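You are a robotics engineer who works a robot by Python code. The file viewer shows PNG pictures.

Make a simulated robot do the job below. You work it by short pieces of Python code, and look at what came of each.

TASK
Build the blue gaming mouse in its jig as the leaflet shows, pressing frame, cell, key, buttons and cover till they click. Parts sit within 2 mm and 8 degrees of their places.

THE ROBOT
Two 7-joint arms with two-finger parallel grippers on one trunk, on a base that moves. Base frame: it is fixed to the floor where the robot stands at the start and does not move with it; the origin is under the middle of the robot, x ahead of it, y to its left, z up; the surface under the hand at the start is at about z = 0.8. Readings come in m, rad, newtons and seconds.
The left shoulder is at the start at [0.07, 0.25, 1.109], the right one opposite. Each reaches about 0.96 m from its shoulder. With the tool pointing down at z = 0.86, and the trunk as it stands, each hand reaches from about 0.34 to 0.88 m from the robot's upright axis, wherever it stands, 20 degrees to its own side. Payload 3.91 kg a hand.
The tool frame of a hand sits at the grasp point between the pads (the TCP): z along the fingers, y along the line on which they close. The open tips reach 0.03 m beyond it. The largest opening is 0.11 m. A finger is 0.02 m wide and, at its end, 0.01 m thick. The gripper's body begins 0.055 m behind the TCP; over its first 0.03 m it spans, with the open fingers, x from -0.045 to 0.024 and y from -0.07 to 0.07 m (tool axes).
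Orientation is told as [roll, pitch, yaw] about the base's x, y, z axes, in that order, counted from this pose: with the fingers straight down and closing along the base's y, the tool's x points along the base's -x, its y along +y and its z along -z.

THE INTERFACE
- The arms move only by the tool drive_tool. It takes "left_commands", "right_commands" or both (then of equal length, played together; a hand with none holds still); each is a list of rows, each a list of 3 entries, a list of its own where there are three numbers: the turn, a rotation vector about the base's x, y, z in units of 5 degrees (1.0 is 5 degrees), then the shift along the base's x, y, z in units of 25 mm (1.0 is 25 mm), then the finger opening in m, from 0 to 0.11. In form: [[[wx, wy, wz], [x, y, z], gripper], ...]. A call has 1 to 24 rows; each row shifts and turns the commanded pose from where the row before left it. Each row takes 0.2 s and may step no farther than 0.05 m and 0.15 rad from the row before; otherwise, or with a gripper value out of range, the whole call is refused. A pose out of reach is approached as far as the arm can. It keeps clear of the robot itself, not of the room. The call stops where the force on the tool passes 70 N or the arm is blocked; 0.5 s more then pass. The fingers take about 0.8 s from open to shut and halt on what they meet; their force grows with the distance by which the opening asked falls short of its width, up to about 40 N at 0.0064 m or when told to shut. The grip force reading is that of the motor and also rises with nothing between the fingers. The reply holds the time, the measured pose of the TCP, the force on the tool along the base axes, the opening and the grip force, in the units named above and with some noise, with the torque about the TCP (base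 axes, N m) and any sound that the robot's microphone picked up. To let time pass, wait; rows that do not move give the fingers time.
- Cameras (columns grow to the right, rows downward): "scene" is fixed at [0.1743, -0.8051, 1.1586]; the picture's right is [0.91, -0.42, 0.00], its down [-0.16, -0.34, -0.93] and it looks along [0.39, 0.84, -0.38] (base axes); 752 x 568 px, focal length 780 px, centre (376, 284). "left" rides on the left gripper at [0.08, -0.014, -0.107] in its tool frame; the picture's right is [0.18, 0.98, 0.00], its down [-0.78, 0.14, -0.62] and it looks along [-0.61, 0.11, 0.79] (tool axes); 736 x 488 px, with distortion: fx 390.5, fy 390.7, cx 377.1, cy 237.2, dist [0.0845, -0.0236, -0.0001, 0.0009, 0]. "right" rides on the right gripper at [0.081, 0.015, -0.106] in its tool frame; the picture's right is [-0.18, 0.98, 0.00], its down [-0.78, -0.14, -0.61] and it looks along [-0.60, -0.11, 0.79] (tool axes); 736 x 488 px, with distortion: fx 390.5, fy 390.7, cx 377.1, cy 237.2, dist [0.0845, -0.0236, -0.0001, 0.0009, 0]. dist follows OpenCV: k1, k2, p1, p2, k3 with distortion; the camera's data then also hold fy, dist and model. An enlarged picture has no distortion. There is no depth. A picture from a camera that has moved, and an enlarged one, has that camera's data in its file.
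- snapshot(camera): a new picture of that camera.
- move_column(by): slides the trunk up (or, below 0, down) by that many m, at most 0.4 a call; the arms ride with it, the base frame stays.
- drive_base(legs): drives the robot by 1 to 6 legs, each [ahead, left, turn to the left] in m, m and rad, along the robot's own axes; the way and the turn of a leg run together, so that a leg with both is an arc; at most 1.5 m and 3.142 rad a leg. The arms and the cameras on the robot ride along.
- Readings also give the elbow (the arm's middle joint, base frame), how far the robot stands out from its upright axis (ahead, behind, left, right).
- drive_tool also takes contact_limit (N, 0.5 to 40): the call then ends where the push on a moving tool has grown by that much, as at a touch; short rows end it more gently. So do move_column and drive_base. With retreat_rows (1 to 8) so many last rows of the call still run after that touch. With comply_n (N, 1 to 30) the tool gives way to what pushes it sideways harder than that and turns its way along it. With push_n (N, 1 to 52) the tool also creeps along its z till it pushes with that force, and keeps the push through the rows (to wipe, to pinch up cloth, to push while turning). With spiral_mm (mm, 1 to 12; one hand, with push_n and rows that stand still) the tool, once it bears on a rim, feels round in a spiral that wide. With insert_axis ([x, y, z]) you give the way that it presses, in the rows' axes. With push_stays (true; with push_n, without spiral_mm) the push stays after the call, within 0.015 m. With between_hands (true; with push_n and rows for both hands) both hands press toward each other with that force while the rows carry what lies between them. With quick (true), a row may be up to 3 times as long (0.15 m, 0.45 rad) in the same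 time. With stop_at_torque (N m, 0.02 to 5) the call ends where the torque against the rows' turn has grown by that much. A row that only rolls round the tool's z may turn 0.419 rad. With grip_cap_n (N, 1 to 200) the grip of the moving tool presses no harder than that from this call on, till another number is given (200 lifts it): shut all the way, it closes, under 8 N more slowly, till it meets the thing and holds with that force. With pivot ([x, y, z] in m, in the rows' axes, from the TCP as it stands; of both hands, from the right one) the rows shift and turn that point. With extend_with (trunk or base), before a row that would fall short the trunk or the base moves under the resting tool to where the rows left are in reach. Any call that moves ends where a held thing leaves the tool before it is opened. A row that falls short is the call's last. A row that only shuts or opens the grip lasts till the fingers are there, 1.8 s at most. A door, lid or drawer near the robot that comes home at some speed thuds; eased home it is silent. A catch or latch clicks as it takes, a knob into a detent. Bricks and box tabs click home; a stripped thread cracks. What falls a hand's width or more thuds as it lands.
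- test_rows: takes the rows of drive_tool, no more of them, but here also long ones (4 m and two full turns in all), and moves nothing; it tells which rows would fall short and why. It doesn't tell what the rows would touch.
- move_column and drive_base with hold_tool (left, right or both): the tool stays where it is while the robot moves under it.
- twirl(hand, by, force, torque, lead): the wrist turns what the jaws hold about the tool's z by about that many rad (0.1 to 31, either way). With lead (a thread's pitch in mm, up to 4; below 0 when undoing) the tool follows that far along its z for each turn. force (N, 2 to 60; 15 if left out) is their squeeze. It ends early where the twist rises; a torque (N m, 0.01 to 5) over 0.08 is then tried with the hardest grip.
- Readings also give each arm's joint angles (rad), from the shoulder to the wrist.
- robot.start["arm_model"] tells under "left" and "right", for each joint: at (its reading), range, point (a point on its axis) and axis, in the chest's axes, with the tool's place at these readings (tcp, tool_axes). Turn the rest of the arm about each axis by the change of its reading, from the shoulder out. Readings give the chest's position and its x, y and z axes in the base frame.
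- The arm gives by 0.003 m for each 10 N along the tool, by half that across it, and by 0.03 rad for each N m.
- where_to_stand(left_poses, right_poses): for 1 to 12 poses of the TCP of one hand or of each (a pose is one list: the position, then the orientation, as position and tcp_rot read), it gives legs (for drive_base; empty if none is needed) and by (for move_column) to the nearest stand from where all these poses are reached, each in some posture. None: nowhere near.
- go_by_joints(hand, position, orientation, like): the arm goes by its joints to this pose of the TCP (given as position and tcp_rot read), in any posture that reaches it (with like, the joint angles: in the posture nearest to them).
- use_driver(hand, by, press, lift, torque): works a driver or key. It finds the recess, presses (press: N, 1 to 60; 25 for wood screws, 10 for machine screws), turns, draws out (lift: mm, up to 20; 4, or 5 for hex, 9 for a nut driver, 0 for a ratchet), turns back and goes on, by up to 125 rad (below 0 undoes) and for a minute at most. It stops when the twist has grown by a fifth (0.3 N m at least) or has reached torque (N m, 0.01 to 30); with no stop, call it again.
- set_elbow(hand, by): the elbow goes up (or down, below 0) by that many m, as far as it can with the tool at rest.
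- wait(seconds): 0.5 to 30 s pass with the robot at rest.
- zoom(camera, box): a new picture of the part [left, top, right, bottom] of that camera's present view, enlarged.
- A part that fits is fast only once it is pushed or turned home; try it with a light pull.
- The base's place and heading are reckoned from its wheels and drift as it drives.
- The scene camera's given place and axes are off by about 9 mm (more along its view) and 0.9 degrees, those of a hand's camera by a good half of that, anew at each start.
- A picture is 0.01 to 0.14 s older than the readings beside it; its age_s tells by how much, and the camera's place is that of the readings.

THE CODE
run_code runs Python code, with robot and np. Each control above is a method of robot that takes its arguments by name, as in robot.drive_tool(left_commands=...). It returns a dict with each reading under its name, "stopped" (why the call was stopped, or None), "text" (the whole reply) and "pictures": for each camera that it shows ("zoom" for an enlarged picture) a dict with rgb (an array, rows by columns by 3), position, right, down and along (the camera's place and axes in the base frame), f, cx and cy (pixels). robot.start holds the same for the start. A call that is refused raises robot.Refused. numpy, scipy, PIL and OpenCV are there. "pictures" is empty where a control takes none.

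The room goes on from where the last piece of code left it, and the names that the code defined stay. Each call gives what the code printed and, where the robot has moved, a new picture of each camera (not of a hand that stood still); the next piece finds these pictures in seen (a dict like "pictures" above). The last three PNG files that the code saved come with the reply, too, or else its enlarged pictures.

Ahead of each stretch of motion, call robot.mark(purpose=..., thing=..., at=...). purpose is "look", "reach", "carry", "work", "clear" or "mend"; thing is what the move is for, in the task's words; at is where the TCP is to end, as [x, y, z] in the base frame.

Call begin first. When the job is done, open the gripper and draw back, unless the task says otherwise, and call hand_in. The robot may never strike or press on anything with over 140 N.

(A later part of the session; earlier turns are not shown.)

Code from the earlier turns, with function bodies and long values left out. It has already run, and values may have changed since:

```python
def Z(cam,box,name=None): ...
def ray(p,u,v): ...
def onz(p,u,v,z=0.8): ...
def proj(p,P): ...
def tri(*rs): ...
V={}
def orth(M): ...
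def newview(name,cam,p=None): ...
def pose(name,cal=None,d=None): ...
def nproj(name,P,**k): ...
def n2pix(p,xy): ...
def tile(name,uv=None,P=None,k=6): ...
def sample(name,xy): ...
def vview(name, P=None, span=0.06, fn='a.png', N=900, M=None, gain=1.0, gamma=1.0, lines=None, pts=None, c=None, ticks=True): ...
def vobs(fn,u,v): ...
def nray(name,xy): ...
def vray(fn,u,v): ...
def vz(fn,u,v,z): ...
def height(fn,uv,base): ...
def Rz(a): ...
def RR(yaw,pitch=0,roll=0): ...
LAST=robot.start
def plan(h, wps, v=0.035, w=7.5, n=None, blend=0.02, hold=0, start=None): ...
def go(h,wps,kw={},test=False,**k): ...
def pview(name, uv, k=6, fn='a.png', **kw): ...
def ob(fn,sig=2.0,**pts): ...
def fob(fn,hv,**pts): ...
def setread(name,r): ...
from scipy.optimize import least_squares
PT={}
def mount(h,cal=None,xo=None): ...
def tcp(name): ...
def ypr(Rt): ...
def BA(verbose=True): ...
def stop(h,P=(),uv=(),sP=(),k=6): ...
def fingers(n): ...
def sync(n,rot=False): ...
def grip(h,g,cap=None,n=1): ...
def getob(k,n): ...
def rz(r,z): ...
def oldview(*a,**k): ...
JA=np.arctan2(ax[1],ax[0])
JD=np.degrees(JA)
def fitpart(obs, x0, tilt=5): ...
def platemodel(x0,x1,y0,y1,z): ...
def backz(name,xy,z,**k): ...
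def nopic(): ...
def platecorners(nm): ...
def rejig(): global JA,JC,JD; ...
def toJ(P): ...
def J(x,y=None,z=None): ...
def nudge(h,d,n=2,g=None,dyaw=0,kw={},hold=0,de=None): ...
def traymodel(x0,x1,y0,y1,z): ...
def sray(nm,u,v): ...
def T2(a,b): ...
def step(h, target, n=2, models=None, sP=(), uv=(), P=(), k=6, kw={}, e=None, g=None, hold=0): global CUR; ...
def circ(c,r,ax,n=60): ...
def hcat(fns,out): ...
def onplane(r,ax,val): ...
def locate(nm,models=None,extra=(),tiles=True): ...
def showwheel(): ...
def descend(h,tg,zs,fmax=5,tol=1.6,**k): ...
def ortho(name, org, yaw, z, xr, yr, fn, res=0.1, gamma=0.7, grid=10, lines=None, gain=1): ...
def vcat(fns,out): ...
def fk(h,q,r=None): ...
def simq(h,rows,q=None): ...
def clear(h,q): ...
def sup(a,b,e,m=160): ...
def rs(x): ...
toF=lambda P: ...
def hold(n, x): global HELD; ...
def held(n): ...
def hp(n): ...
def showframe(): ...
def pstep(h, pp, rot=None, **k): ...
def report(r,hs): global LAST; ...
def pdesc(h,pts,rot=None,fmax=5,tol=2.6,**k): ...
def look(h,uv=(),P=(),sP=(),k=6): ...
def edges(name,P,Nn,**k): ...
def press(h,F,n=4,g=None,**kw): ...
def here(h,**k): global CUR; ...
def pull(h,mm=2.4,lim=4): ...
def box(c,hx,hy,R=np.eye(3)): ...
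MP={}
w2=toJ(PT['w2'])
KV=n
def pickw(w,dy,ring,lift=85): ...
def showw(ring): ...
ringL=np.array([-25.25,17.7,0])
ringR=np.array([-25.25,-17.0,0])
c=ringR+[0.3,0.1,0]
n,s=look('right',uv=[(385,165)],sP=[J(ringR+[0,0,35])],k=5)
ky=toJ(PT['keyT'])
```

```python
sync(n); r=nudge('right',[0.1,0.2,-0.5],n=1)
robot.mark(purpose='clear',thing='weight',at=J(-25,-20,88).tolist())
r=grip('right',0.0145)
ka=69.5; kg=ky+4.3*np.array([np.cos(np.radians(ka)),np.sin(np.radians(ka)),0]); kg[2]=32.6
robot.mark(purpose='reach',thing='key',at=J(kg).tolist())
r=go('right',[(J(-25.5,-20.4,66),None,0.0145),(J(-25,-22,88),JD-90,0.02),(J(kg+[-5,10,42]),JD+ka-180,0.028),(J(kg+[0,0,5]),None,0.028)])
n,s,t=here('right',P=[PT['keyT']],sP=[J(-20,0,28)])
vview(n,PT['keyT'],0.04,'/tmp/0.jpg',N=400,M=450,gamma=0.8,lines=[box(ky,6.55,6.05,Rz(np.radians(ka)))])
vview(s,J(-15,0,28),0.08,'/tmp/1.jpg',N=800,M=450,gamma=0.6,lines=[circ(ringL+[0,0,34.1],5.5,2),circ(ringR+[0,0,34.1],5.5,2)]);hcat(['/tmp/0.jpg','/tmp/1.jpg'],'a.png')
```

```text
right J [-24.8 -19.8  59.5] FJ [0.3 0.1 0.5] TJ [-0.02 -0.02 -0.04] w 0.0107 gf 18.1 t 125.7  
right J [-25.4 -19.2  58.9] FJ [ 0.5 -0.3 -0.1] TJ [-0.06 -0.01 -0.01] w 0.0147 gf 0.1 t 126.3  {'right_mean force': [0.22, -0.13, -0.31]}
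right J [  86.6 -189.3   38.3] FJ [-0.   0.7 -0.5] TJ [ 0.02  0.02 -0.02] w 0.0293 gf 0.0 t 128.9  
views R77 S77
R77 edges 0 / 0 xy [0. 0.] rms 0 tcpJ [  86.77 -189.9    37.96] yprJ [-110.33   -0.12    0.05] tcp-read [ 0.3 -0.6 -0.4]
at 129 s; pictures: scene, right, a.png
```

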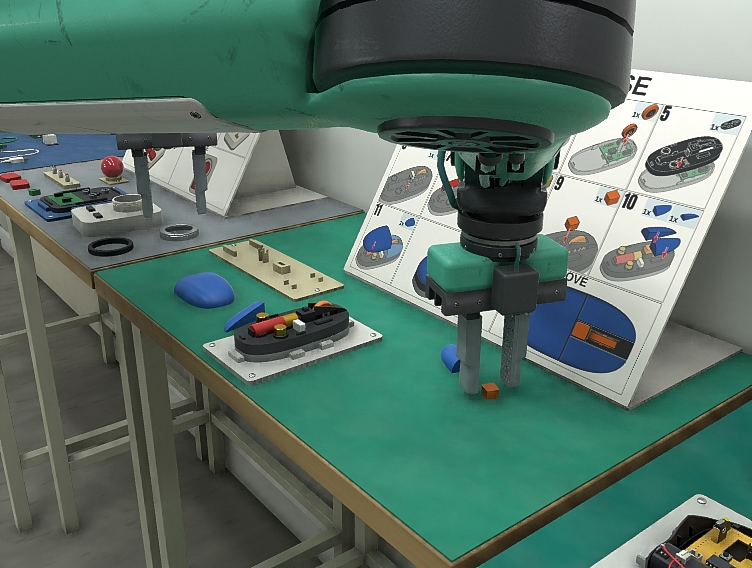

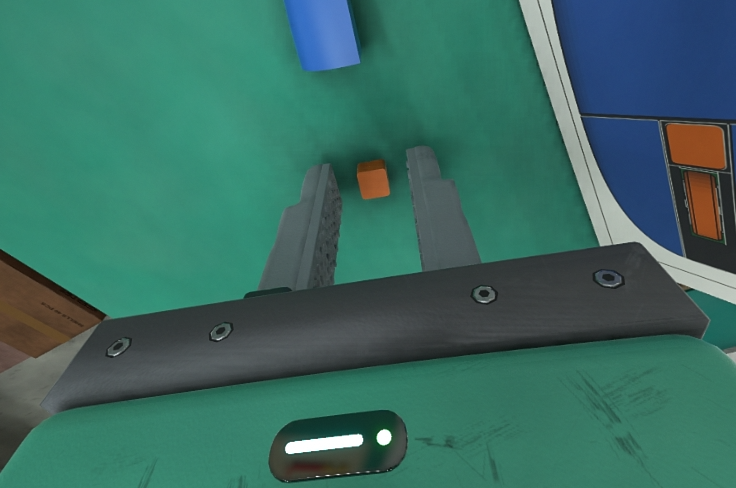

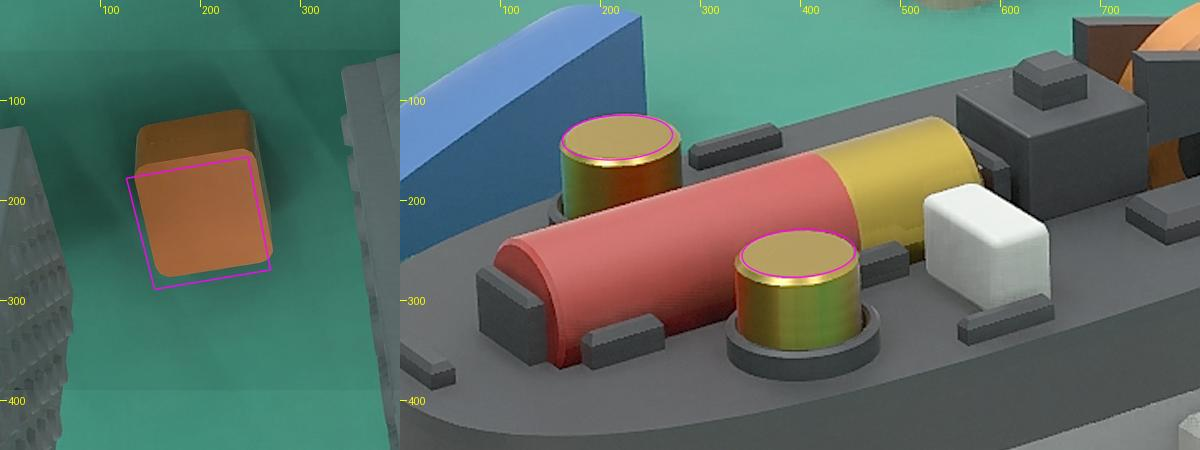

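```python
t=locate(n,extra=[('/tmp/0.jpg',204,212,PT['keyT'])],tiles=False); tile(n,(325,40)); RB=n
n,s,t=step('right',kg+[0.2,0.5,0.2],n=3)
if 30.5<t[2]<34.3:
    r=grip('right',0.0,cap=30)
    off=np.array([-4.8,0,t[2]+0.3]); tg=np.array([15,0.45,33.75])+off
    if 0.0095<r['right_gripper_width']<0.013:
        robot.mark(purpose='carry',thing='key',at=J(tg).tolist())
        WP=[(J(t+[-3,4,45]),JD+ka-175,None),(J(tg+[3,-10,24]),JD-3,None),(J(tg+[0,0,11]),JD,None)]
        sync(n); go('right',WP,test=True); r=go('right',WP)
    n,s,t=here('right',uv=[(378,170)],sP=[J(15,0,42)],k=5)
    vview(n,J(15,0,43),0.04,'a.png',N=650,M=650,gamma=0.6); vview(s,J(15,0,43),0.04,'b.png',N=650,M=650,gamma=0.6)
else: nopic()
```

```text
R77 edges 0 / 0 xy [0. 0.] rms 0 tcpJ [  85.84 -190.68   38.42] yprJ [-110.33   -0.13    0.05] tcp-read [-0.4 -1.6  0.1]
right J [  86.8 -189.    33.4] FJ [-1.   0.7  0. ] TJ [ 0.02  0.01 -0.04] w 0.0293 gf 0.0 t 129.7  
views R78 S78
R78 edges 0 / 0 xy [0. 0.] rms 0 tcpJ [  86.43 -188.58   32.94] yprJ [-110.29   -0.09    0.07] tcp-read [-0.4  0.3 -0.5]
miss [0.37 0.45 0.14]
right J [  86.6 -188.8   33.4] FJ [ 0.2  0.1 -0.1] TJ [ 0.01 -0.01 -0.01] w 0.0114 gf 31.6 t 130.9  {'right_mean force': [0.35, 0.02, 0.33]}
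17 every row is in reach
right J [ 9.3  4.  76.8] FJ [ 0.2 -0.4 -0.1] TJ [ 0.    0.   -0.03] w 0.0113 gf 31.5 t 134.8  
views R79 S79
R79 edges 130 / 130 xy [ 15. 115.] rms 0.021 tcpJ [ 9.29  3.1  77.74] yprJ [ 0.05 -0.12  0.24] tcp-read [ 0.2 -0.8  0.9]
at 135 s; pictures: scene, right, a.png, b.png
```

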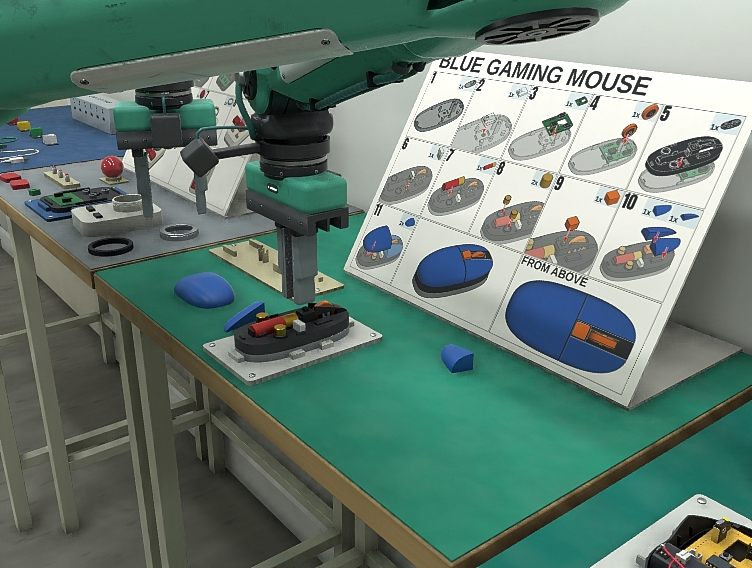

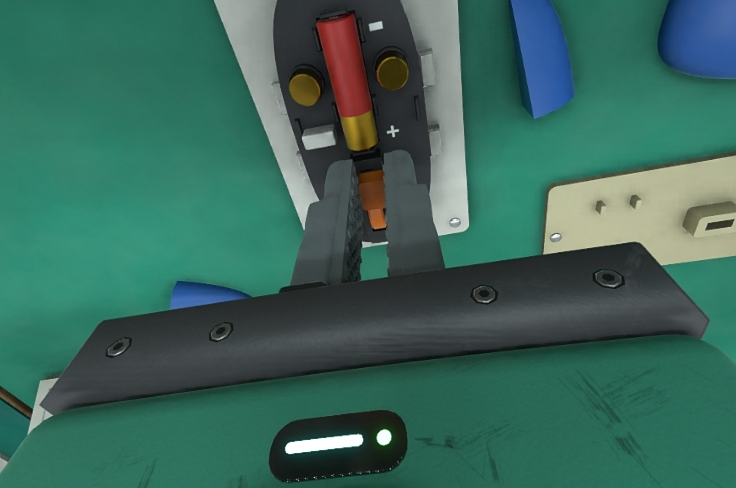

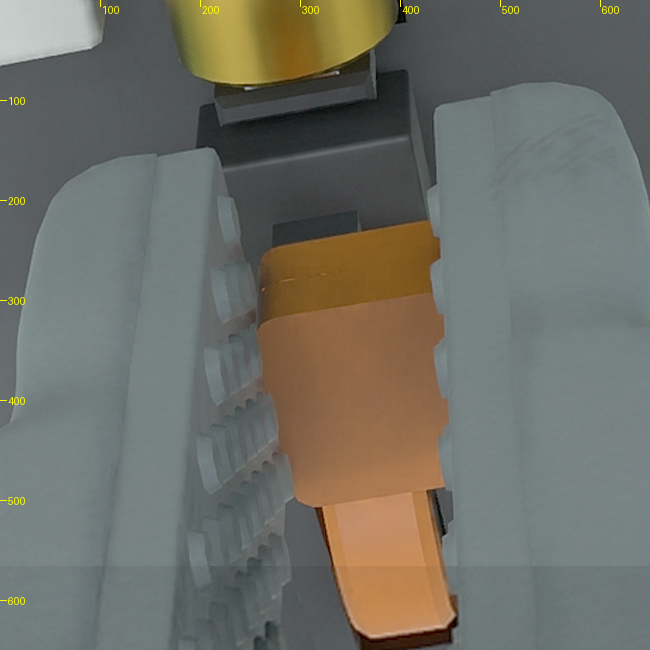

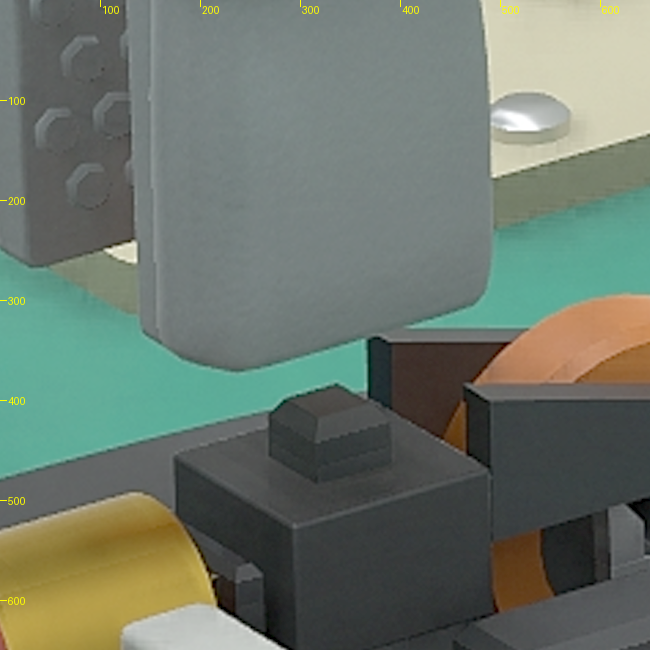

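```python
zb=t[2]-33.2
a=onplane(vray('a.png',350,236),2,zb);b=onplane(vray('a.png',350,306),2,zb+8.5);c=onplane(vray('a.png',380,497),2,zb+8.5);d=onplane(vray('a.png',259,335),2,zb+8.5);print(a,b,c,d)
p1=onplane(vray('a.png',273,226),2,33.75);p2=onplane(vray('a.png',358,210),2,33.75);p3=onplane(vray('b.png',326,402),2,38.24);print(p1,p2,p3)
kc=np.array([(b[0]+c[0])/2,(d[1]+6.05+t[1])/2,zb]); hold(n,np.r_[kc,0,0,0]); post=np.array([((p1[0]+p2[0])/2+2.75+p3[0])/2,(p1[1]+p2[1])/2,33.75]); print(kc,post)
if np.abs(post[:2]-[15,0.4]).max()<0.8 and abs(c[0]-b[0]-13.1)<0.6:
    n,s,t=pdesc('right',[post+[0,0,6.2],post+[0,0,3.0]],fmax=3.5)
n,s=look('right',uv=[(378,170)],sP=[J(15,0,42)],k=5)
def showk():
    vview(n,J(15,0,38),0.04,'/tmp/0.jpg',N=500,M=450,gamma=0.6); vview(s,J(15,0,38),0.04,'/tmp/1.jpg',N=500,M=450,gamma=0.6);hcat(['/tmp/0.jpg','/tmp/1.jpg'],'c.png')
showk()
```

```text
[ 8.4991  2.882  44.5379] [ 8.436   2.8775 53.0379] [21.5664  2.0568 53.0379] [ 9.263  -2.6286 53.0379]
[12.4734 -2.9089 33.75  ] [12.4284  2.6272 33.75  ] [14.4192 -0.7345 38.24  ]
[15.0012  3.2618 44.5379] [14.81   -0.1408 33.75  ]
right J [ 9.4 -1.9 73.9] FJ [-0.8 -0.5 -0.4] TJ [0.02 0.01 0.01] w 0.0113 gf 32.0 t 135.5  
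views R80 S80
R80 edges 127 / 128 xy [ 16. 111.] rms 0.021 tcpJ [ 8.47 -0.58 73.83] yprJ [ 0.1  -0.11  0.28] tcp-read [-1.2  1.1 -0.1]
miss [-0.62 -0.27  0.68]
PART (array([14.18, -0.39, 40.63]), array([0.06, 0.01, 0.04]))
right J [10.2  0.7 70.3] FJ [-0.6 -0.7  0.6] TJ [0.   0.02 0.01] w 0.0113 gf 31.5 t 136.2  
views R81 S81
R81 edges 128 / 129 xy [ 16. 112.] rms 0.022 tcpJ [ 9.78 -0.32 70.14] yprJ [ 0.06 -0.07  0.21] tcp-read [-0.2 -1.1 -0.2]
miss [0.68 0.01 0.19]
PART (array([15.46, -0.18, 36.94]), array([ 0.01,  0.06, -0.03]))
at 136 s; pictures: scene, right, c.png
```

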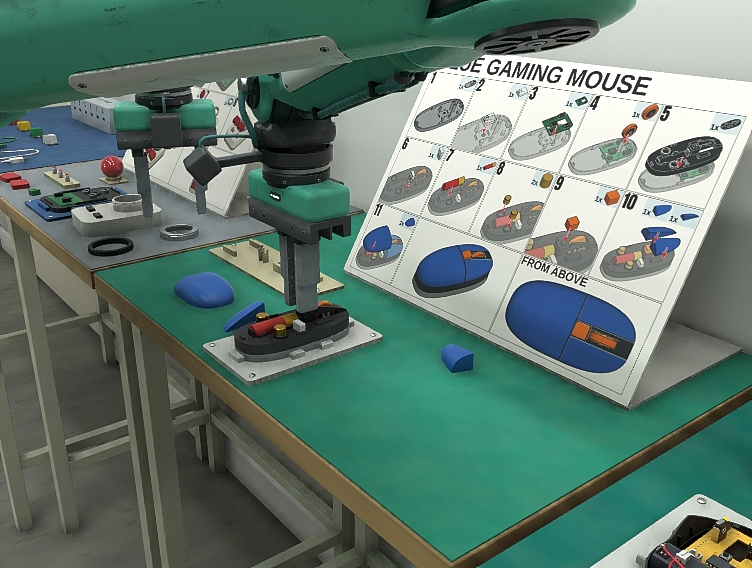

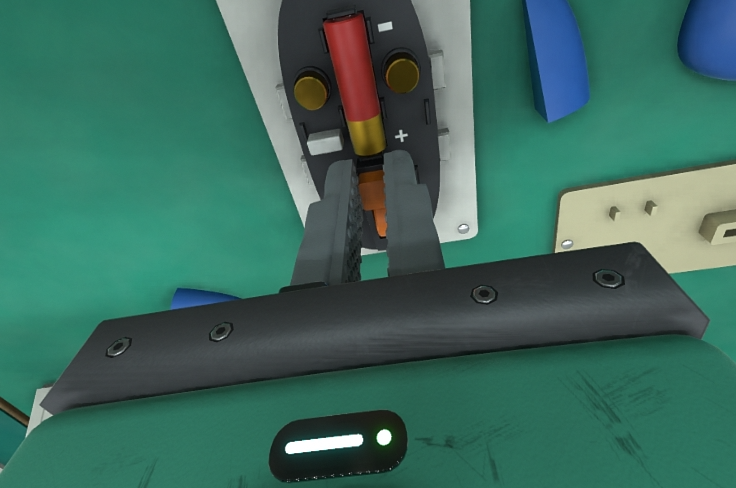

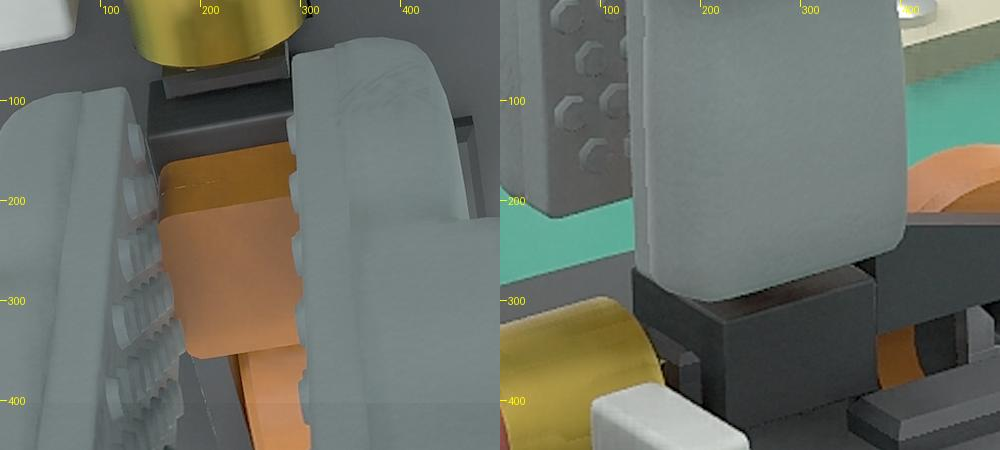

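```python
n,s,t=pdesc('right',[post+[0.1,0,1.0]],fmax=3.5)
robot.mark(purpose='work',thing='key',at=J(9.2,0,66.9).tolist())
r=press('right',16,n=5)
n,s,t=here('right',uv=[(378,170)],sP=[J(15,0,42)],k=5);print(hp(n));showk()
```

```text
right J [10.2 -0.1 68.2] FJ [-0.7  1.9  0.4] TJ [0.05 0.01 0.  ] w 0.0113 gf 31.8 t 136.8  
views R82 S82
R82 edges 128 / 128 xy [ 16. 112.] rms 0.021 tcpJ [ 9.74 -1.08 68.24] yprJ [ 0.09 -0.04  0.3 ] tcp-read [-0.2 -1.   0. ]
miss [ 0.51 -0.8   0.28]
PART (array([15.4 , -0.88, 35.03]), array([0.04, 0.08, 0.06]))
right J [10.9  0.6 64.6] FJ [-1.7 -0.  15.8] TJ [-0.02 -0.02 -0.02] w 0.0113 gf 31.6 t 138.0  {'right_mean force': [-1.07, 0.42, 13.73], 'heard': 'snap'}
views R83 S83
R83 edges 130 / 130 xy [ 17. 113.] rms 0.025 tcpJ [ 9.81 -0.44 66.16] yprJ [ 0.08 -0.25  0.29] tcp-read [-0.8 -1.3  1.5]
(array([15.6 , -0.25, 32.98]), array([ 0.03, -0.13,  0.05]))
at 138 s; pictures: scene, right, c.png
```

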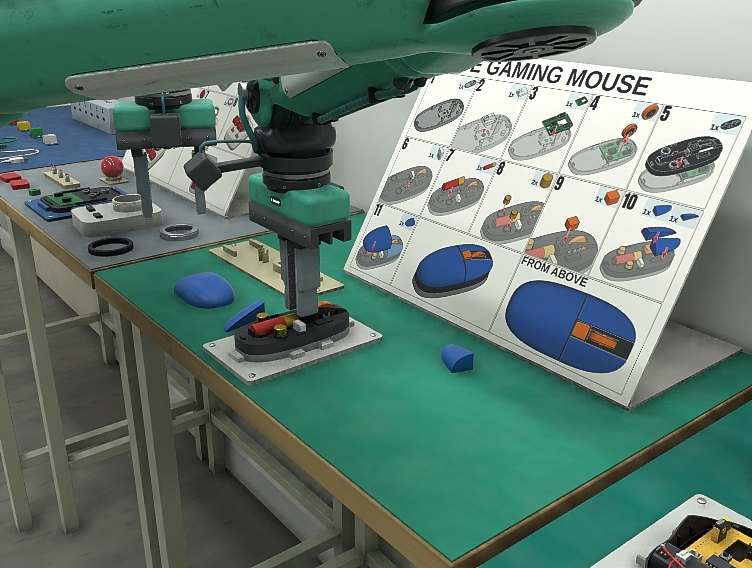

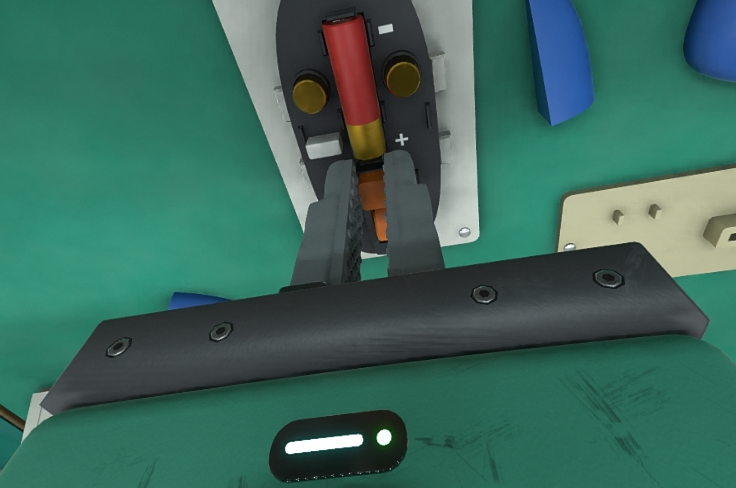

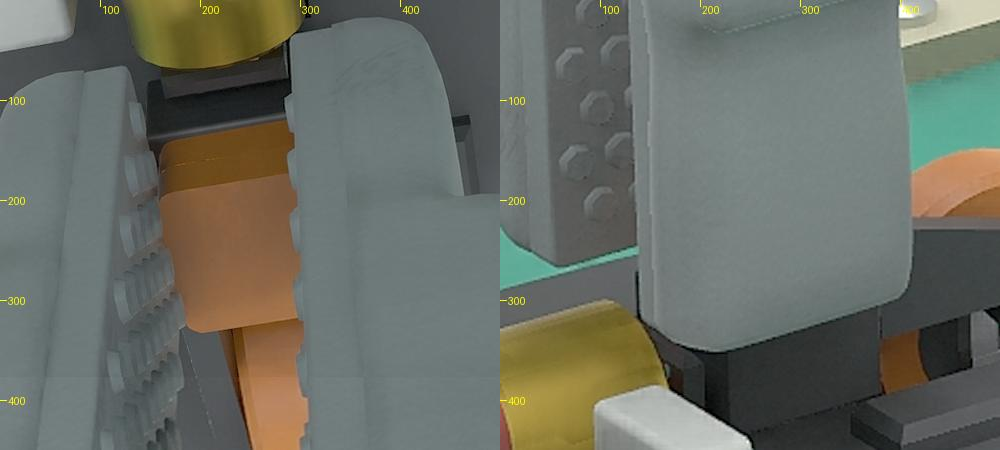

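```python
bi,bo,bt,bp=[toJ(PT[k]) for k in('bBin','bBout','bBtip','bBtop')];print(bi,bo,bt,bp)
aB=np.degrees(np.arctan2(*(bt-bi)[1::-1]));print(aB,np.linalg.norm(bt-bi),np.linalg.norm(bo-bi),np.degrees(np.arctan2(*(bo-bi)[1::-1]))-90)
oB=bi-Rz(np.radians(aB))@[7.8,6.9,0]
yy=np.linspace(6.9,29.05,80); xx=61.6*(1-(yy/29.1)**2.8)**(1/2.8); BO=np.r_[[[7.8,6.9,0]],np.c_[xx,yy,0*xx],[[7.8,29.07,0],[7.8,6.9,0]]]
ortho('R1',oB,aB,0,(2,67),(0,34),'/tmp/0.jpg',res=0.1,lines=[BO],gamma=0.8);ortho('L28',oB,aB,0,(2,67),(0,34),'/tmp/1.jpg',res=0.1,lines=[BO],gamma=0.8);hcat(['/tmp/0.jpg','/tmp/1.jpg'],'a.png')
vview('S0',J(-14,70,6),0.06,'b.png',N=900,M=650,gamma=0.7)
vview('L51',J(-14,78,6),0.045,'c.png',N=700,M=900,gamma=0.7);
```

```text
[ 106.5568 -149.3298   -0.0558] [  85.7733 -142.3392   -0.0525] [123.6264 -98.7997   0.7167] [ 106.6032 -149.3436   17.4443]
71.33459933506508 53.34102859964005 21.927759247948583 71.40931995382365
at 138 s; pictures: a.png, b.png, c.png
```

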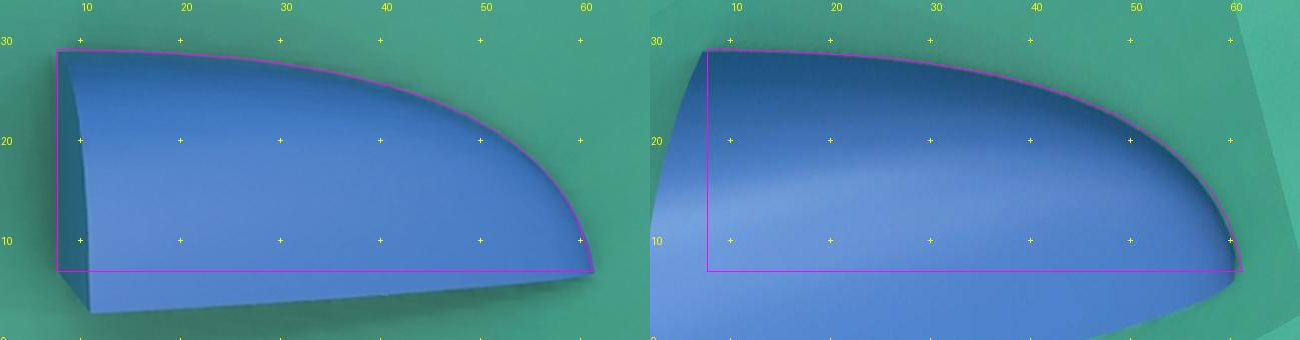

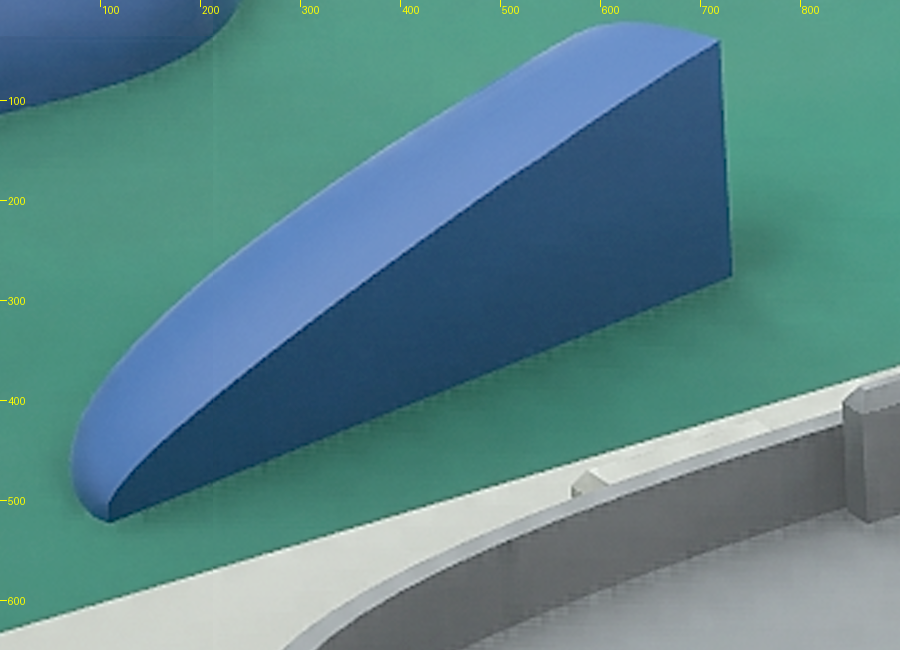

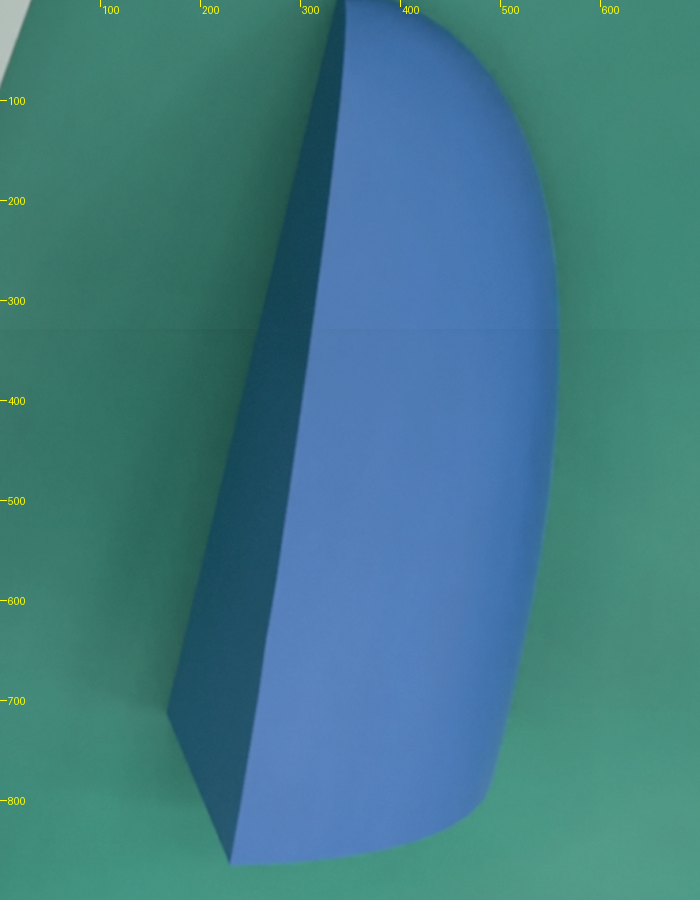

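```python
r=nudge('right',[-0.2,0,6.0],n=3)
n,s,t=here('right');print(hp(n))
robot.mark(purpose='clear',thing='key',at=J(10,0,92).tolist())
r=grip('right',0.024); sync(n)
gB=oB+Rz(np.radians(aB))@[34.3,19.0,0]; gB[2]=30
robot.mark(purpose='reach',thing='left button',at=J(gB).tolist())
r=go('right',[(J(10,0,94),None,0.024),(J(gB+[-6,8,48]),JD+aB-90,0.068),(J(gB+[0,0,7]),None,0.068)])
n,s,t=here('right',P=[PT['bBtop'],PT['bBtip']],sP=[J(15,0,35),J(gB-[0,0,25])],k=4)
BL=[BO,np.array([[7.8,6.9,0],[7.8,6.9,17.5]])]
def bl(o,R,m=1): return [J((L*[1,m,1])@R.T+o) for L in BL]
vview(n,J(gB-[0,0,27]),0.1,'a.png',N=1000,M=500,gamma=0.8,lines=bl(oB,Rz(np.radians(aB)))+fingers(n))
vview(s,J(25,0,33),0.08,'b.png',N=800,M=450,gamma=0.6);
```

```text
right J [11.   0.6 64.9] FJ [0.8 0.9 3.7] TJ [ 0.06  0.03 -0.04] w 0.0113 gf 31.9 t 138.8  
views R84 S84
R84 edges 130 / 130 xy [ 17. 113.] rms 0.02 tcpJ [10.1  -0.49 66.46] yprJ [ 0.04 -0.04  0.3 ] tcp-read [-0.6 -1.3  1.5]
(array([15.77, -0.29, 33.25]), array([-0.01,  0.09,  0.06]))
right J [10.7 -0.6 65.1] FJ [-0.1  0.2  0.1] TJ [-0.01 -0.01  0.03] w 0.0239 gf 0.0 t 139.4  {'right_mean force': [0.0, 0.87, 1.02]}
right J [ 105.4 -121.4   38.1] FJ [-0.7 -0.  -0.6] TJ [-0.02 -0.03  0.01] w 0.0688 gf 0.1 t 141.6  
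views R85 S85
R85 edges 0 / 0 xy [0. 0.] rms 0 tcpJ [ 104.42 -121.78   37.41] yprJ [-18.33  -0.09   0.3 ] tcp-read [-0.8 -0.6 -0.7]
at 142 s; pictures: scene, right, a.png, b.png
```

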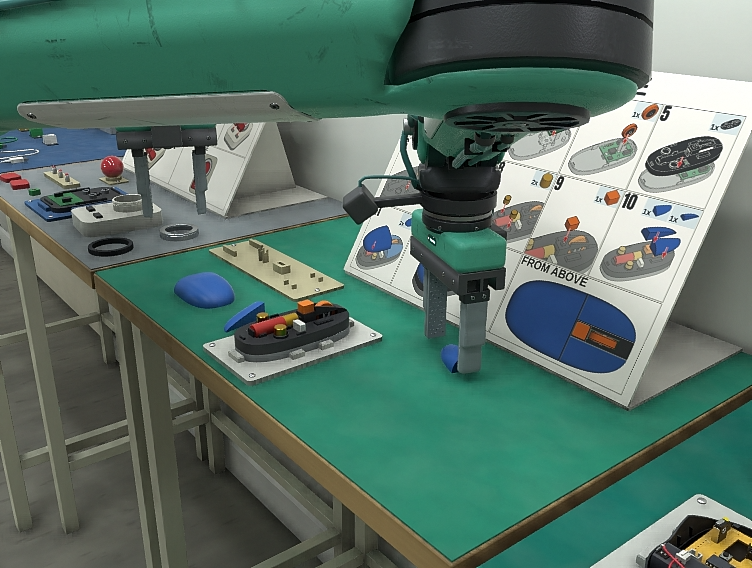

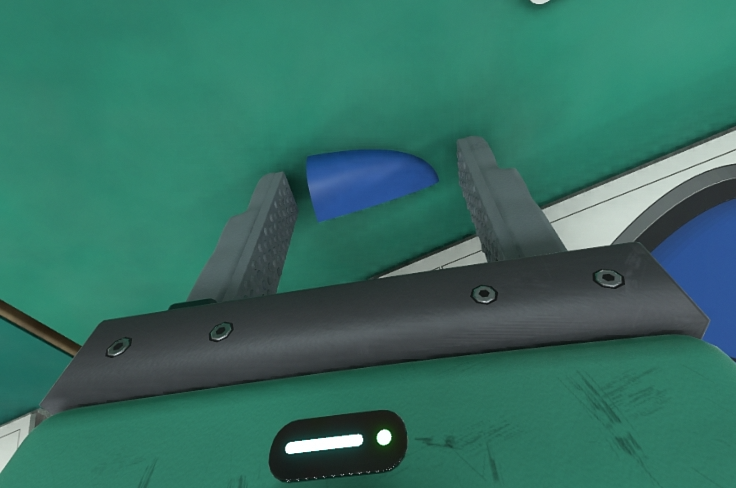

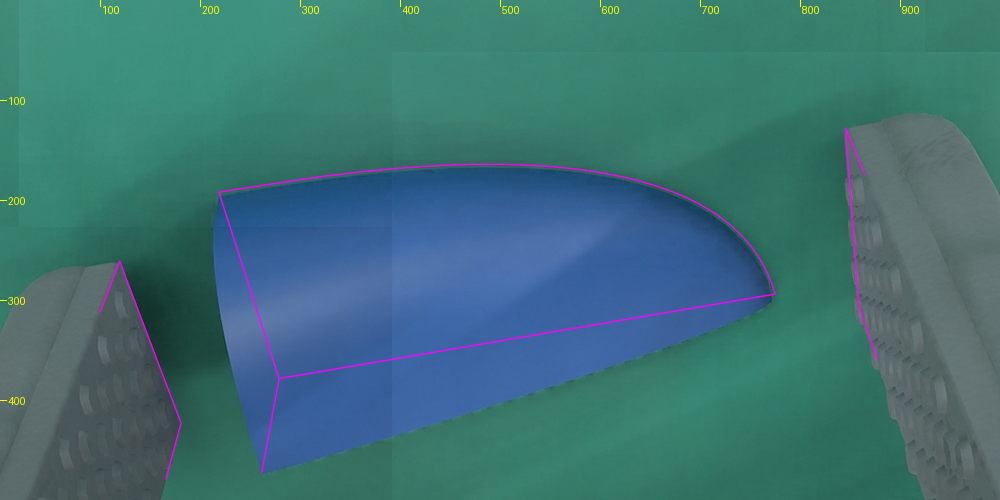

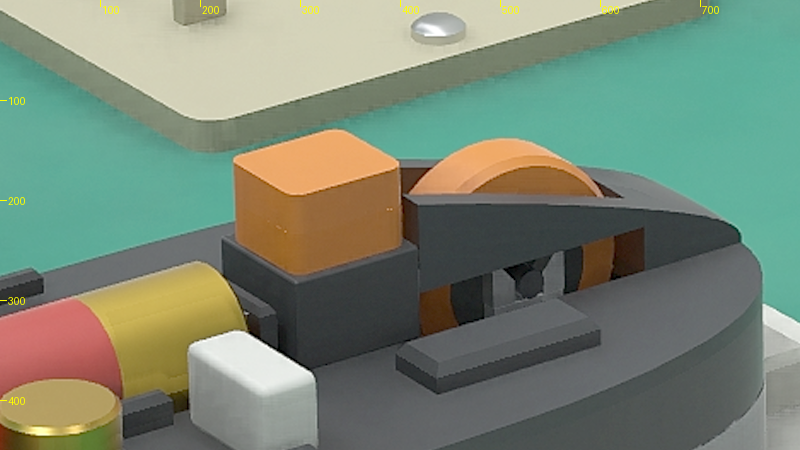

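```python
n,s,t=step('right',gB+[0.3,-0.1,1.2],n=3)
print('in button frame',(t-oB)@Rz(np.radians(aB)))
if LAST['right_force'][2]<1.3: r=press('right',1.5,n=4)
n,s,t=here('right'); q=(t-oB)@Rz(np.radians(aB)); print('in button frame',q)
if 17.6<q[1]<20.6 and abs(q[0]-34.3)<2.5 and t[2]<31:
    r=grip('right',0.0,cap=15)
n,s,t=here('right',uv=[(340,190),(420,170)],sP=[J(gB-[0,0,25])],k=5)
vview(n,J(gB-[0,0,27]),0.1,'a.png',N=1000,M=500,gamma=0.8,lines=bl(oB,Rz(np.radians(aB)))+fingers(n))
vview(s,J(gB-[0,0,25]),0.06,'b.png',N=600,M=450,gamma=0.7,lines=bl(oB,Rz(np.radians(aB))));
```

```text
right J [ 103.1 -119.3   31.1] FJ [-0.2 -1.  -0.7] TJ [0.   0.   0.01] w 0.0688 gf 0.1 t 142.5  
views R86 S86
R86 edges 2 / 2 xy [2. 0.] rms 0.0 tcpJ [ 102.91 -119.63   31.47] yprJ [-18.33  -0.1    0.26] tcp-read [-0.1 -0.4  0.3]
miss [-0.96  0.82  0.27]
in button frame [34.7737 19.8614 31.5305]
right J [ 103.3 -119.8   30. ] FJ [-2.7  0.6  3.1] TJ [-0.09  0.11 -0.11] w 0.0687 gf 0.1 t 143.6  {'right_mean force': [0.01, 0.01, 0.7]}
views R87 S87
R87 edges 2 / 2 xy [2. 0.] rms 0.0 tcpJ [ 103.31 -120.2    30.04] yprJ [-18.35  -0.04   0.15] tcp-read [ 0.1 -0.4  0. ]
in button frame [34.3612 19.2975 30.1006]
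right J [ 103.5 -120.2   29.9] FJ [-0.5 -0.6  3.6] TJ [ 0.02 -0.02  0.  ] w 0.052 gf 12.2 t 145.5  {'right_mean force': [0.0, -0.18, 2.93]}
views R88 S88
R88 edges 2 / 2 xy [2. 0.] rms 0.0 tcpJ [ 103.42 -120.56   30.16] yprJ [-18.46  -0.02   0.01] tcp-read [ 0.  -0.4  0.2]
at 146 s; pictures: scene, right, a.png, b.png
```

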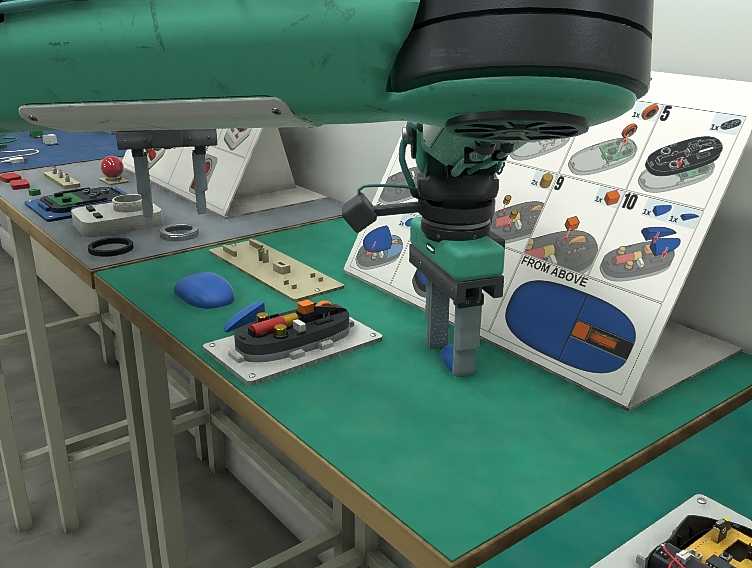

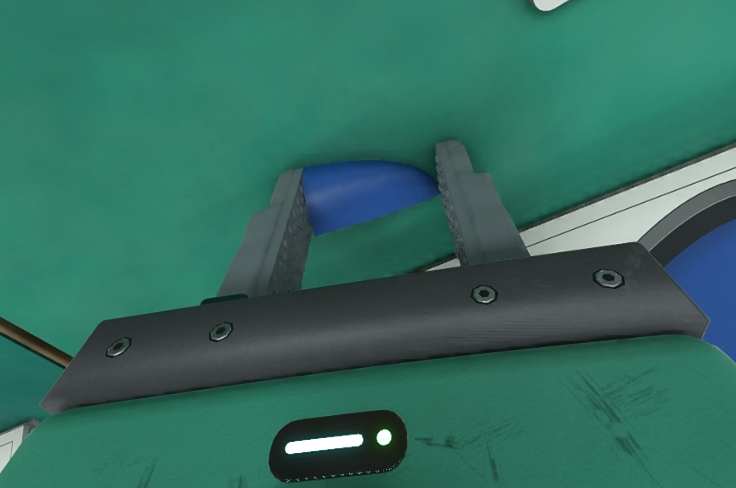

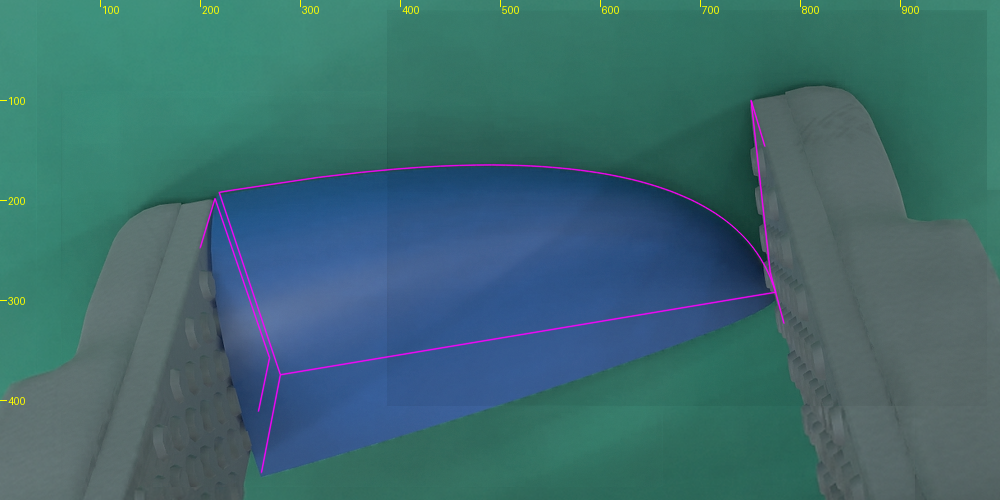

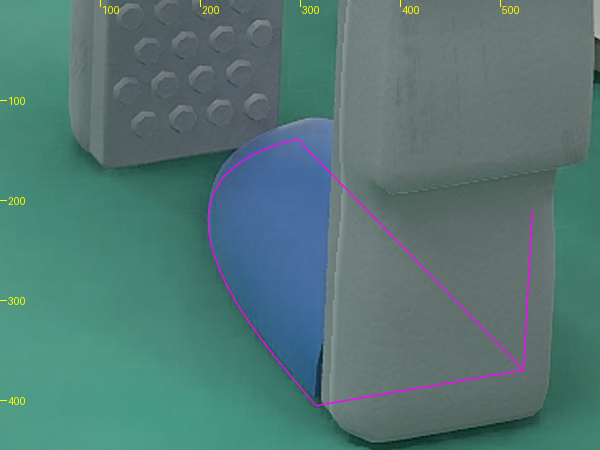

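```python
def blue(n,box=(285,125,465,260)):
    im=V[n]['p']['rgb'][box[1]:box[3],box[0]:box[2]].astype(int); return (im[...,2]>im[...,1]+18)&(im[...,2]>im[...,0]+35)
def iou(a,b): return (a&b).sum()/max(1,(a|b).sum())
hold(n,np.r_[oB,aB,0,0]); m0=blue(n)
tg=np.array([34.1,19.2,54.3])
robot.mark(purpose='carry',thing='left button',at=J(tg).tolist())
sync(n); r=nudge('right',[0,0,6],n=2); n,s=stop('right'); print(iou(m0,blue(n)))
if iou(m0,blue(n))>0.9 and r['right_gripper_width']>0.051:
    r=go('right',[(J(t+[-2,6,52]),JD+aB-95,None),(J(tg+[3,-8,29]),JD-88,None),(J(tg+[0,4,23]),JD-90,None),(J(tg+[0,3.5,12]),None,None)])
n,s,t=here('right',uv=[(340,190),(420,170)],sP=[J(30,15,40)],k=5); print(hp(n))
def showb(m=1):
    p,R=held(n); c=p+R@[34,15*m,0]
    vview(n,J(c),0.09,'a.png',N=1000,M=550,gamma=0.6,lines=bl(p,R,m))
    vview(s,J(c+[0,0,3]),0.08,'b.png',N=900,M=500,gamma=0.6,lines=bl(p,R,m))
showb()
```

```text
right J [ 102.4 -120.2   35.6] FJ [-0.3  0.3 -1. ] TJ [-0.02  0.02  0.  ] w 0.0519 gf 11.8 t 146.4  
views R89 S89
0.9952247191011236
right J [34.9 23.8 64.4] FJ [ 0.9 -0.1  0.4] TJ [ 0.04 -0.01  0.03] w 0.0519 gf 11.8 t 149.5  
views R90 S90
R90 edges 180 / 180 xy [ 61. 119.] rms 0.026 tcpJ [34.2  23.81 64.96] yprJ [-89.75   0.04  -0.13] tcp-read [-0.7 -0.2  0.5]
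(array([ 0.09,  4.73, 34.82]), array([0.04, 0.14, 0.05]))
at 150 s; pictures: scene, right, a.png, b.png
```

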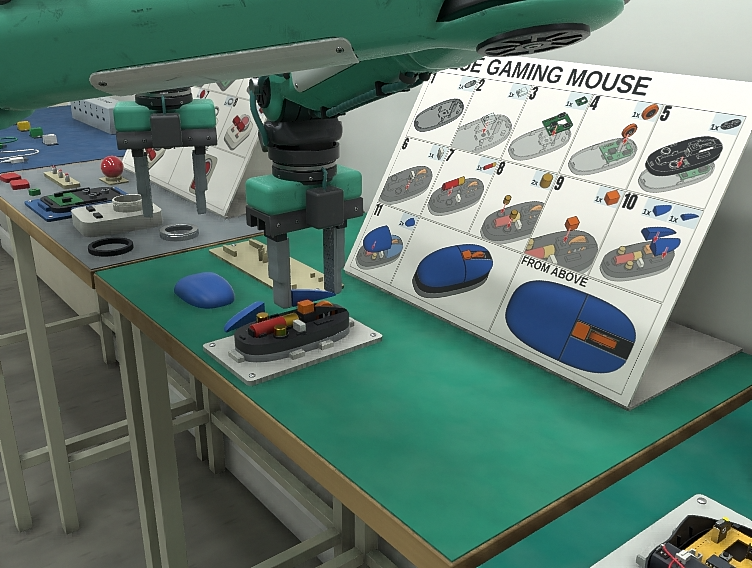

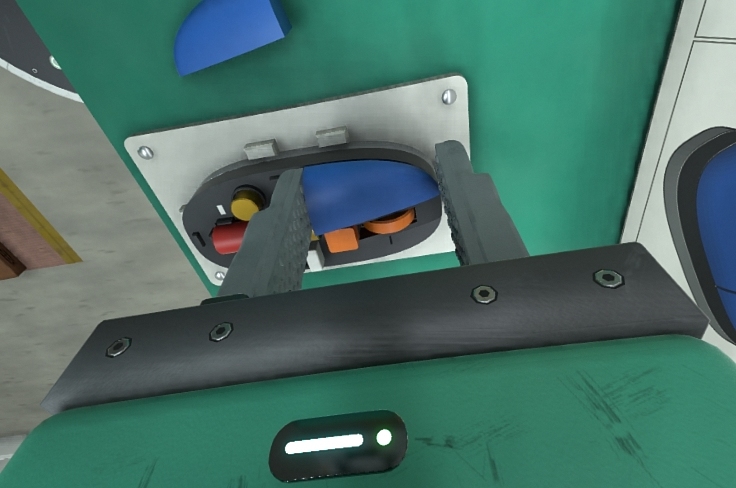

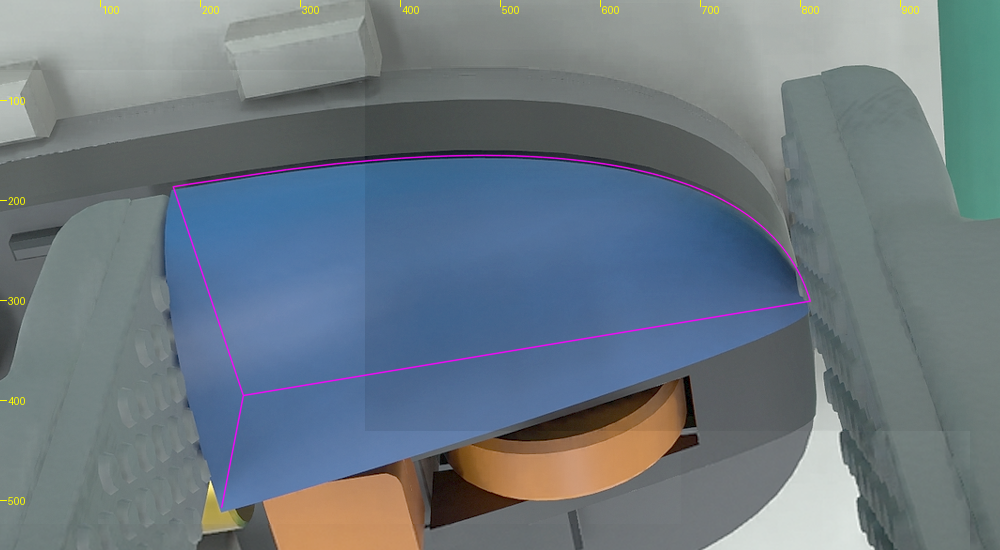

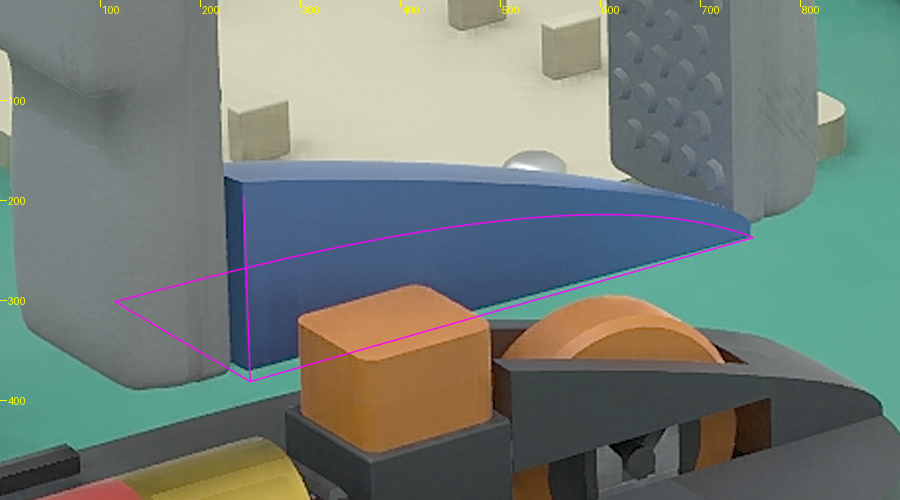

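```python
x=fitpart([('a.png',223,512,(7.8,6.9,17.5)),('a.png',173,190,(7.8,28.85,0)),('b.png',244,182,(7.8,6.9,17.5)),('b.png',250,370,(7.8,6.9,0)),('b.png',751,234,(61.15,6.9,0)),('a.png',808,306,(61.15,6.9,0.5))],[0,4.7,35,0,0,0]);hold(n,x)
pe=np.array([onplane(vray('b.png',*uv),2,33.72) for uv in[(285,411),(372,460),(508,417)]]); print(pe-[MP[k] for k in('pedRL','pedRR','pedFR')])
print(T2(('a.png',433,527),('b.png',494,360)))
for uv in[(210,45),(265,25)]: tile(n,uv)
RA=n
def bodypose(n,s=None):
    # frame's outline (dark) against the light plate or base, far side from each camera
    P,N=sup(61.9,29.4,2.8,240); Qs=[]
    for nm in [n]+([s] if s else []):
        Pw=J(P+[0,0,24.05]); Nw=N@Rz(JA).T; ok,xy,tt,c=edges(nm,Pw,Nw,ch=(0,-1,0),thr=40,rng=2); ok&=((pose(nm)[0]-Pw)*Nw).sum(1)<0; ok&=c.max(1)<85; Qs.append(toJ(backz(nm,xy[ok],Pw[0,2])))
    Q=np.concatenate(Qs)
    def rs(x):
        q=(Q-[x[0],x[1],0])@Rz(np.radians(x[2])); f=(abs(q[:,0]/61.9)**2.8+abs(q[:,1]/29.4)**2.8)**(1/2.8); g=np.hypot(abs(q[:,0]/61.9)**1.8/61.9,abs(q[:,1]/29.4)**1.8/29.4); return np.r_[(f-1)/g,x*0.1]
    so=least_squares(rs,[0,0,0.],loss='cauchy',f_scale=0.15); print('body',so.x.round(2),len(Q),np.median(abs(so.fun)).round(2)); return so.x
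bp_=bodypose(n,s);nopic()
```

```text
part [ 0.07  4.92 36.03 -0.07  0.94 -0.47] res [0.5 0.7 0.3 0.5 0.5 1.2]
[[ 0.4511 -0.657   0.04  ]
 [ 0.5785 -0.3109 -0.04  ]
 [ 0.5161  0.1089  0.    ]]
(array([22.74, -4.33, 38.43]), 0.0)
body [-0.03 -0.21 -0.68] 165 0.04
at 150 s; pictures: n.png
```

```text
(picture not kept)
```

```python
b0=np.array([0.1,-0.15,24.1])
n,s,t=pdesc('right',[b0+[0,2,7],b0+[0,0.7,3.9],b0+[0,0.3,1.5]],rot=(-0.6,0.3,0),fmax=3.5)
n,s=look('right',uv=[(340,190),(420,170)],sP=[J(30,15,35)],k=5);showb()
```

```text
right J [34.3 21.6 59.6] FJ [-0.9 -0.5  0. ] TJ [ 0.02  0.01 -0.04] w 0.0519 gf 12.2 t 150.2  
views R91 S91
R91 edges 180 / 180 xy [ 61. 119.] rms 0.023 tcpJ [34.06 20.12 60.2 ] yprJ [-90.29   0.52   0.75] tcp-read [ 0.1 -1.5  0.6]
miss [-0.01 -0.06 -0.37]
PART (array([ 0.21,  1.81, 30.58]), array([-0.62,  0.06,  0.01]))
right J [34.1 18.9 58.4] FJ [ 0.4 -0.4 -0.5] TJ [ 0.01 -0.   -0.01] w 0.0519 gf 11.9 t 150.9  
views R92 S92
R92 edges 181 / 182 xy [ 63. 118.] rms 0.021 tcpJ [33.74 18.9  58.65] yprJ [-90.23   0.55   0.84] tcp-read [-0.4 -0.1  0.2]
miss [-0.2   0.03  1.04]
PART (array([-0.04,  0.56, 28.97]), array([-0.55, -0.03,  0.05]))
right J [34.5 19.4 55.4] FJ [-0.6  3.2  4.3] TJ [ 0.09  0.18 -0.08] w 0.0519 gf 12.3 t 151.8  
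views R93 S93
R93 edges 183 / 183 xy [ 65. 118.] rms 0.02 tcpJ [33.44 18.13 56.71] yprJ [-90.27   0.84   0.44] tcp-read [-0.8 -1.5  1.3]
miss [-0.44 -0.35  1.43]
PART (array([-0.56, -0.04, 27.17]), array([-0.59,  0.37,  0.33]))
halted
at 152 s; pictures: scene, right, a.png, b.png
```

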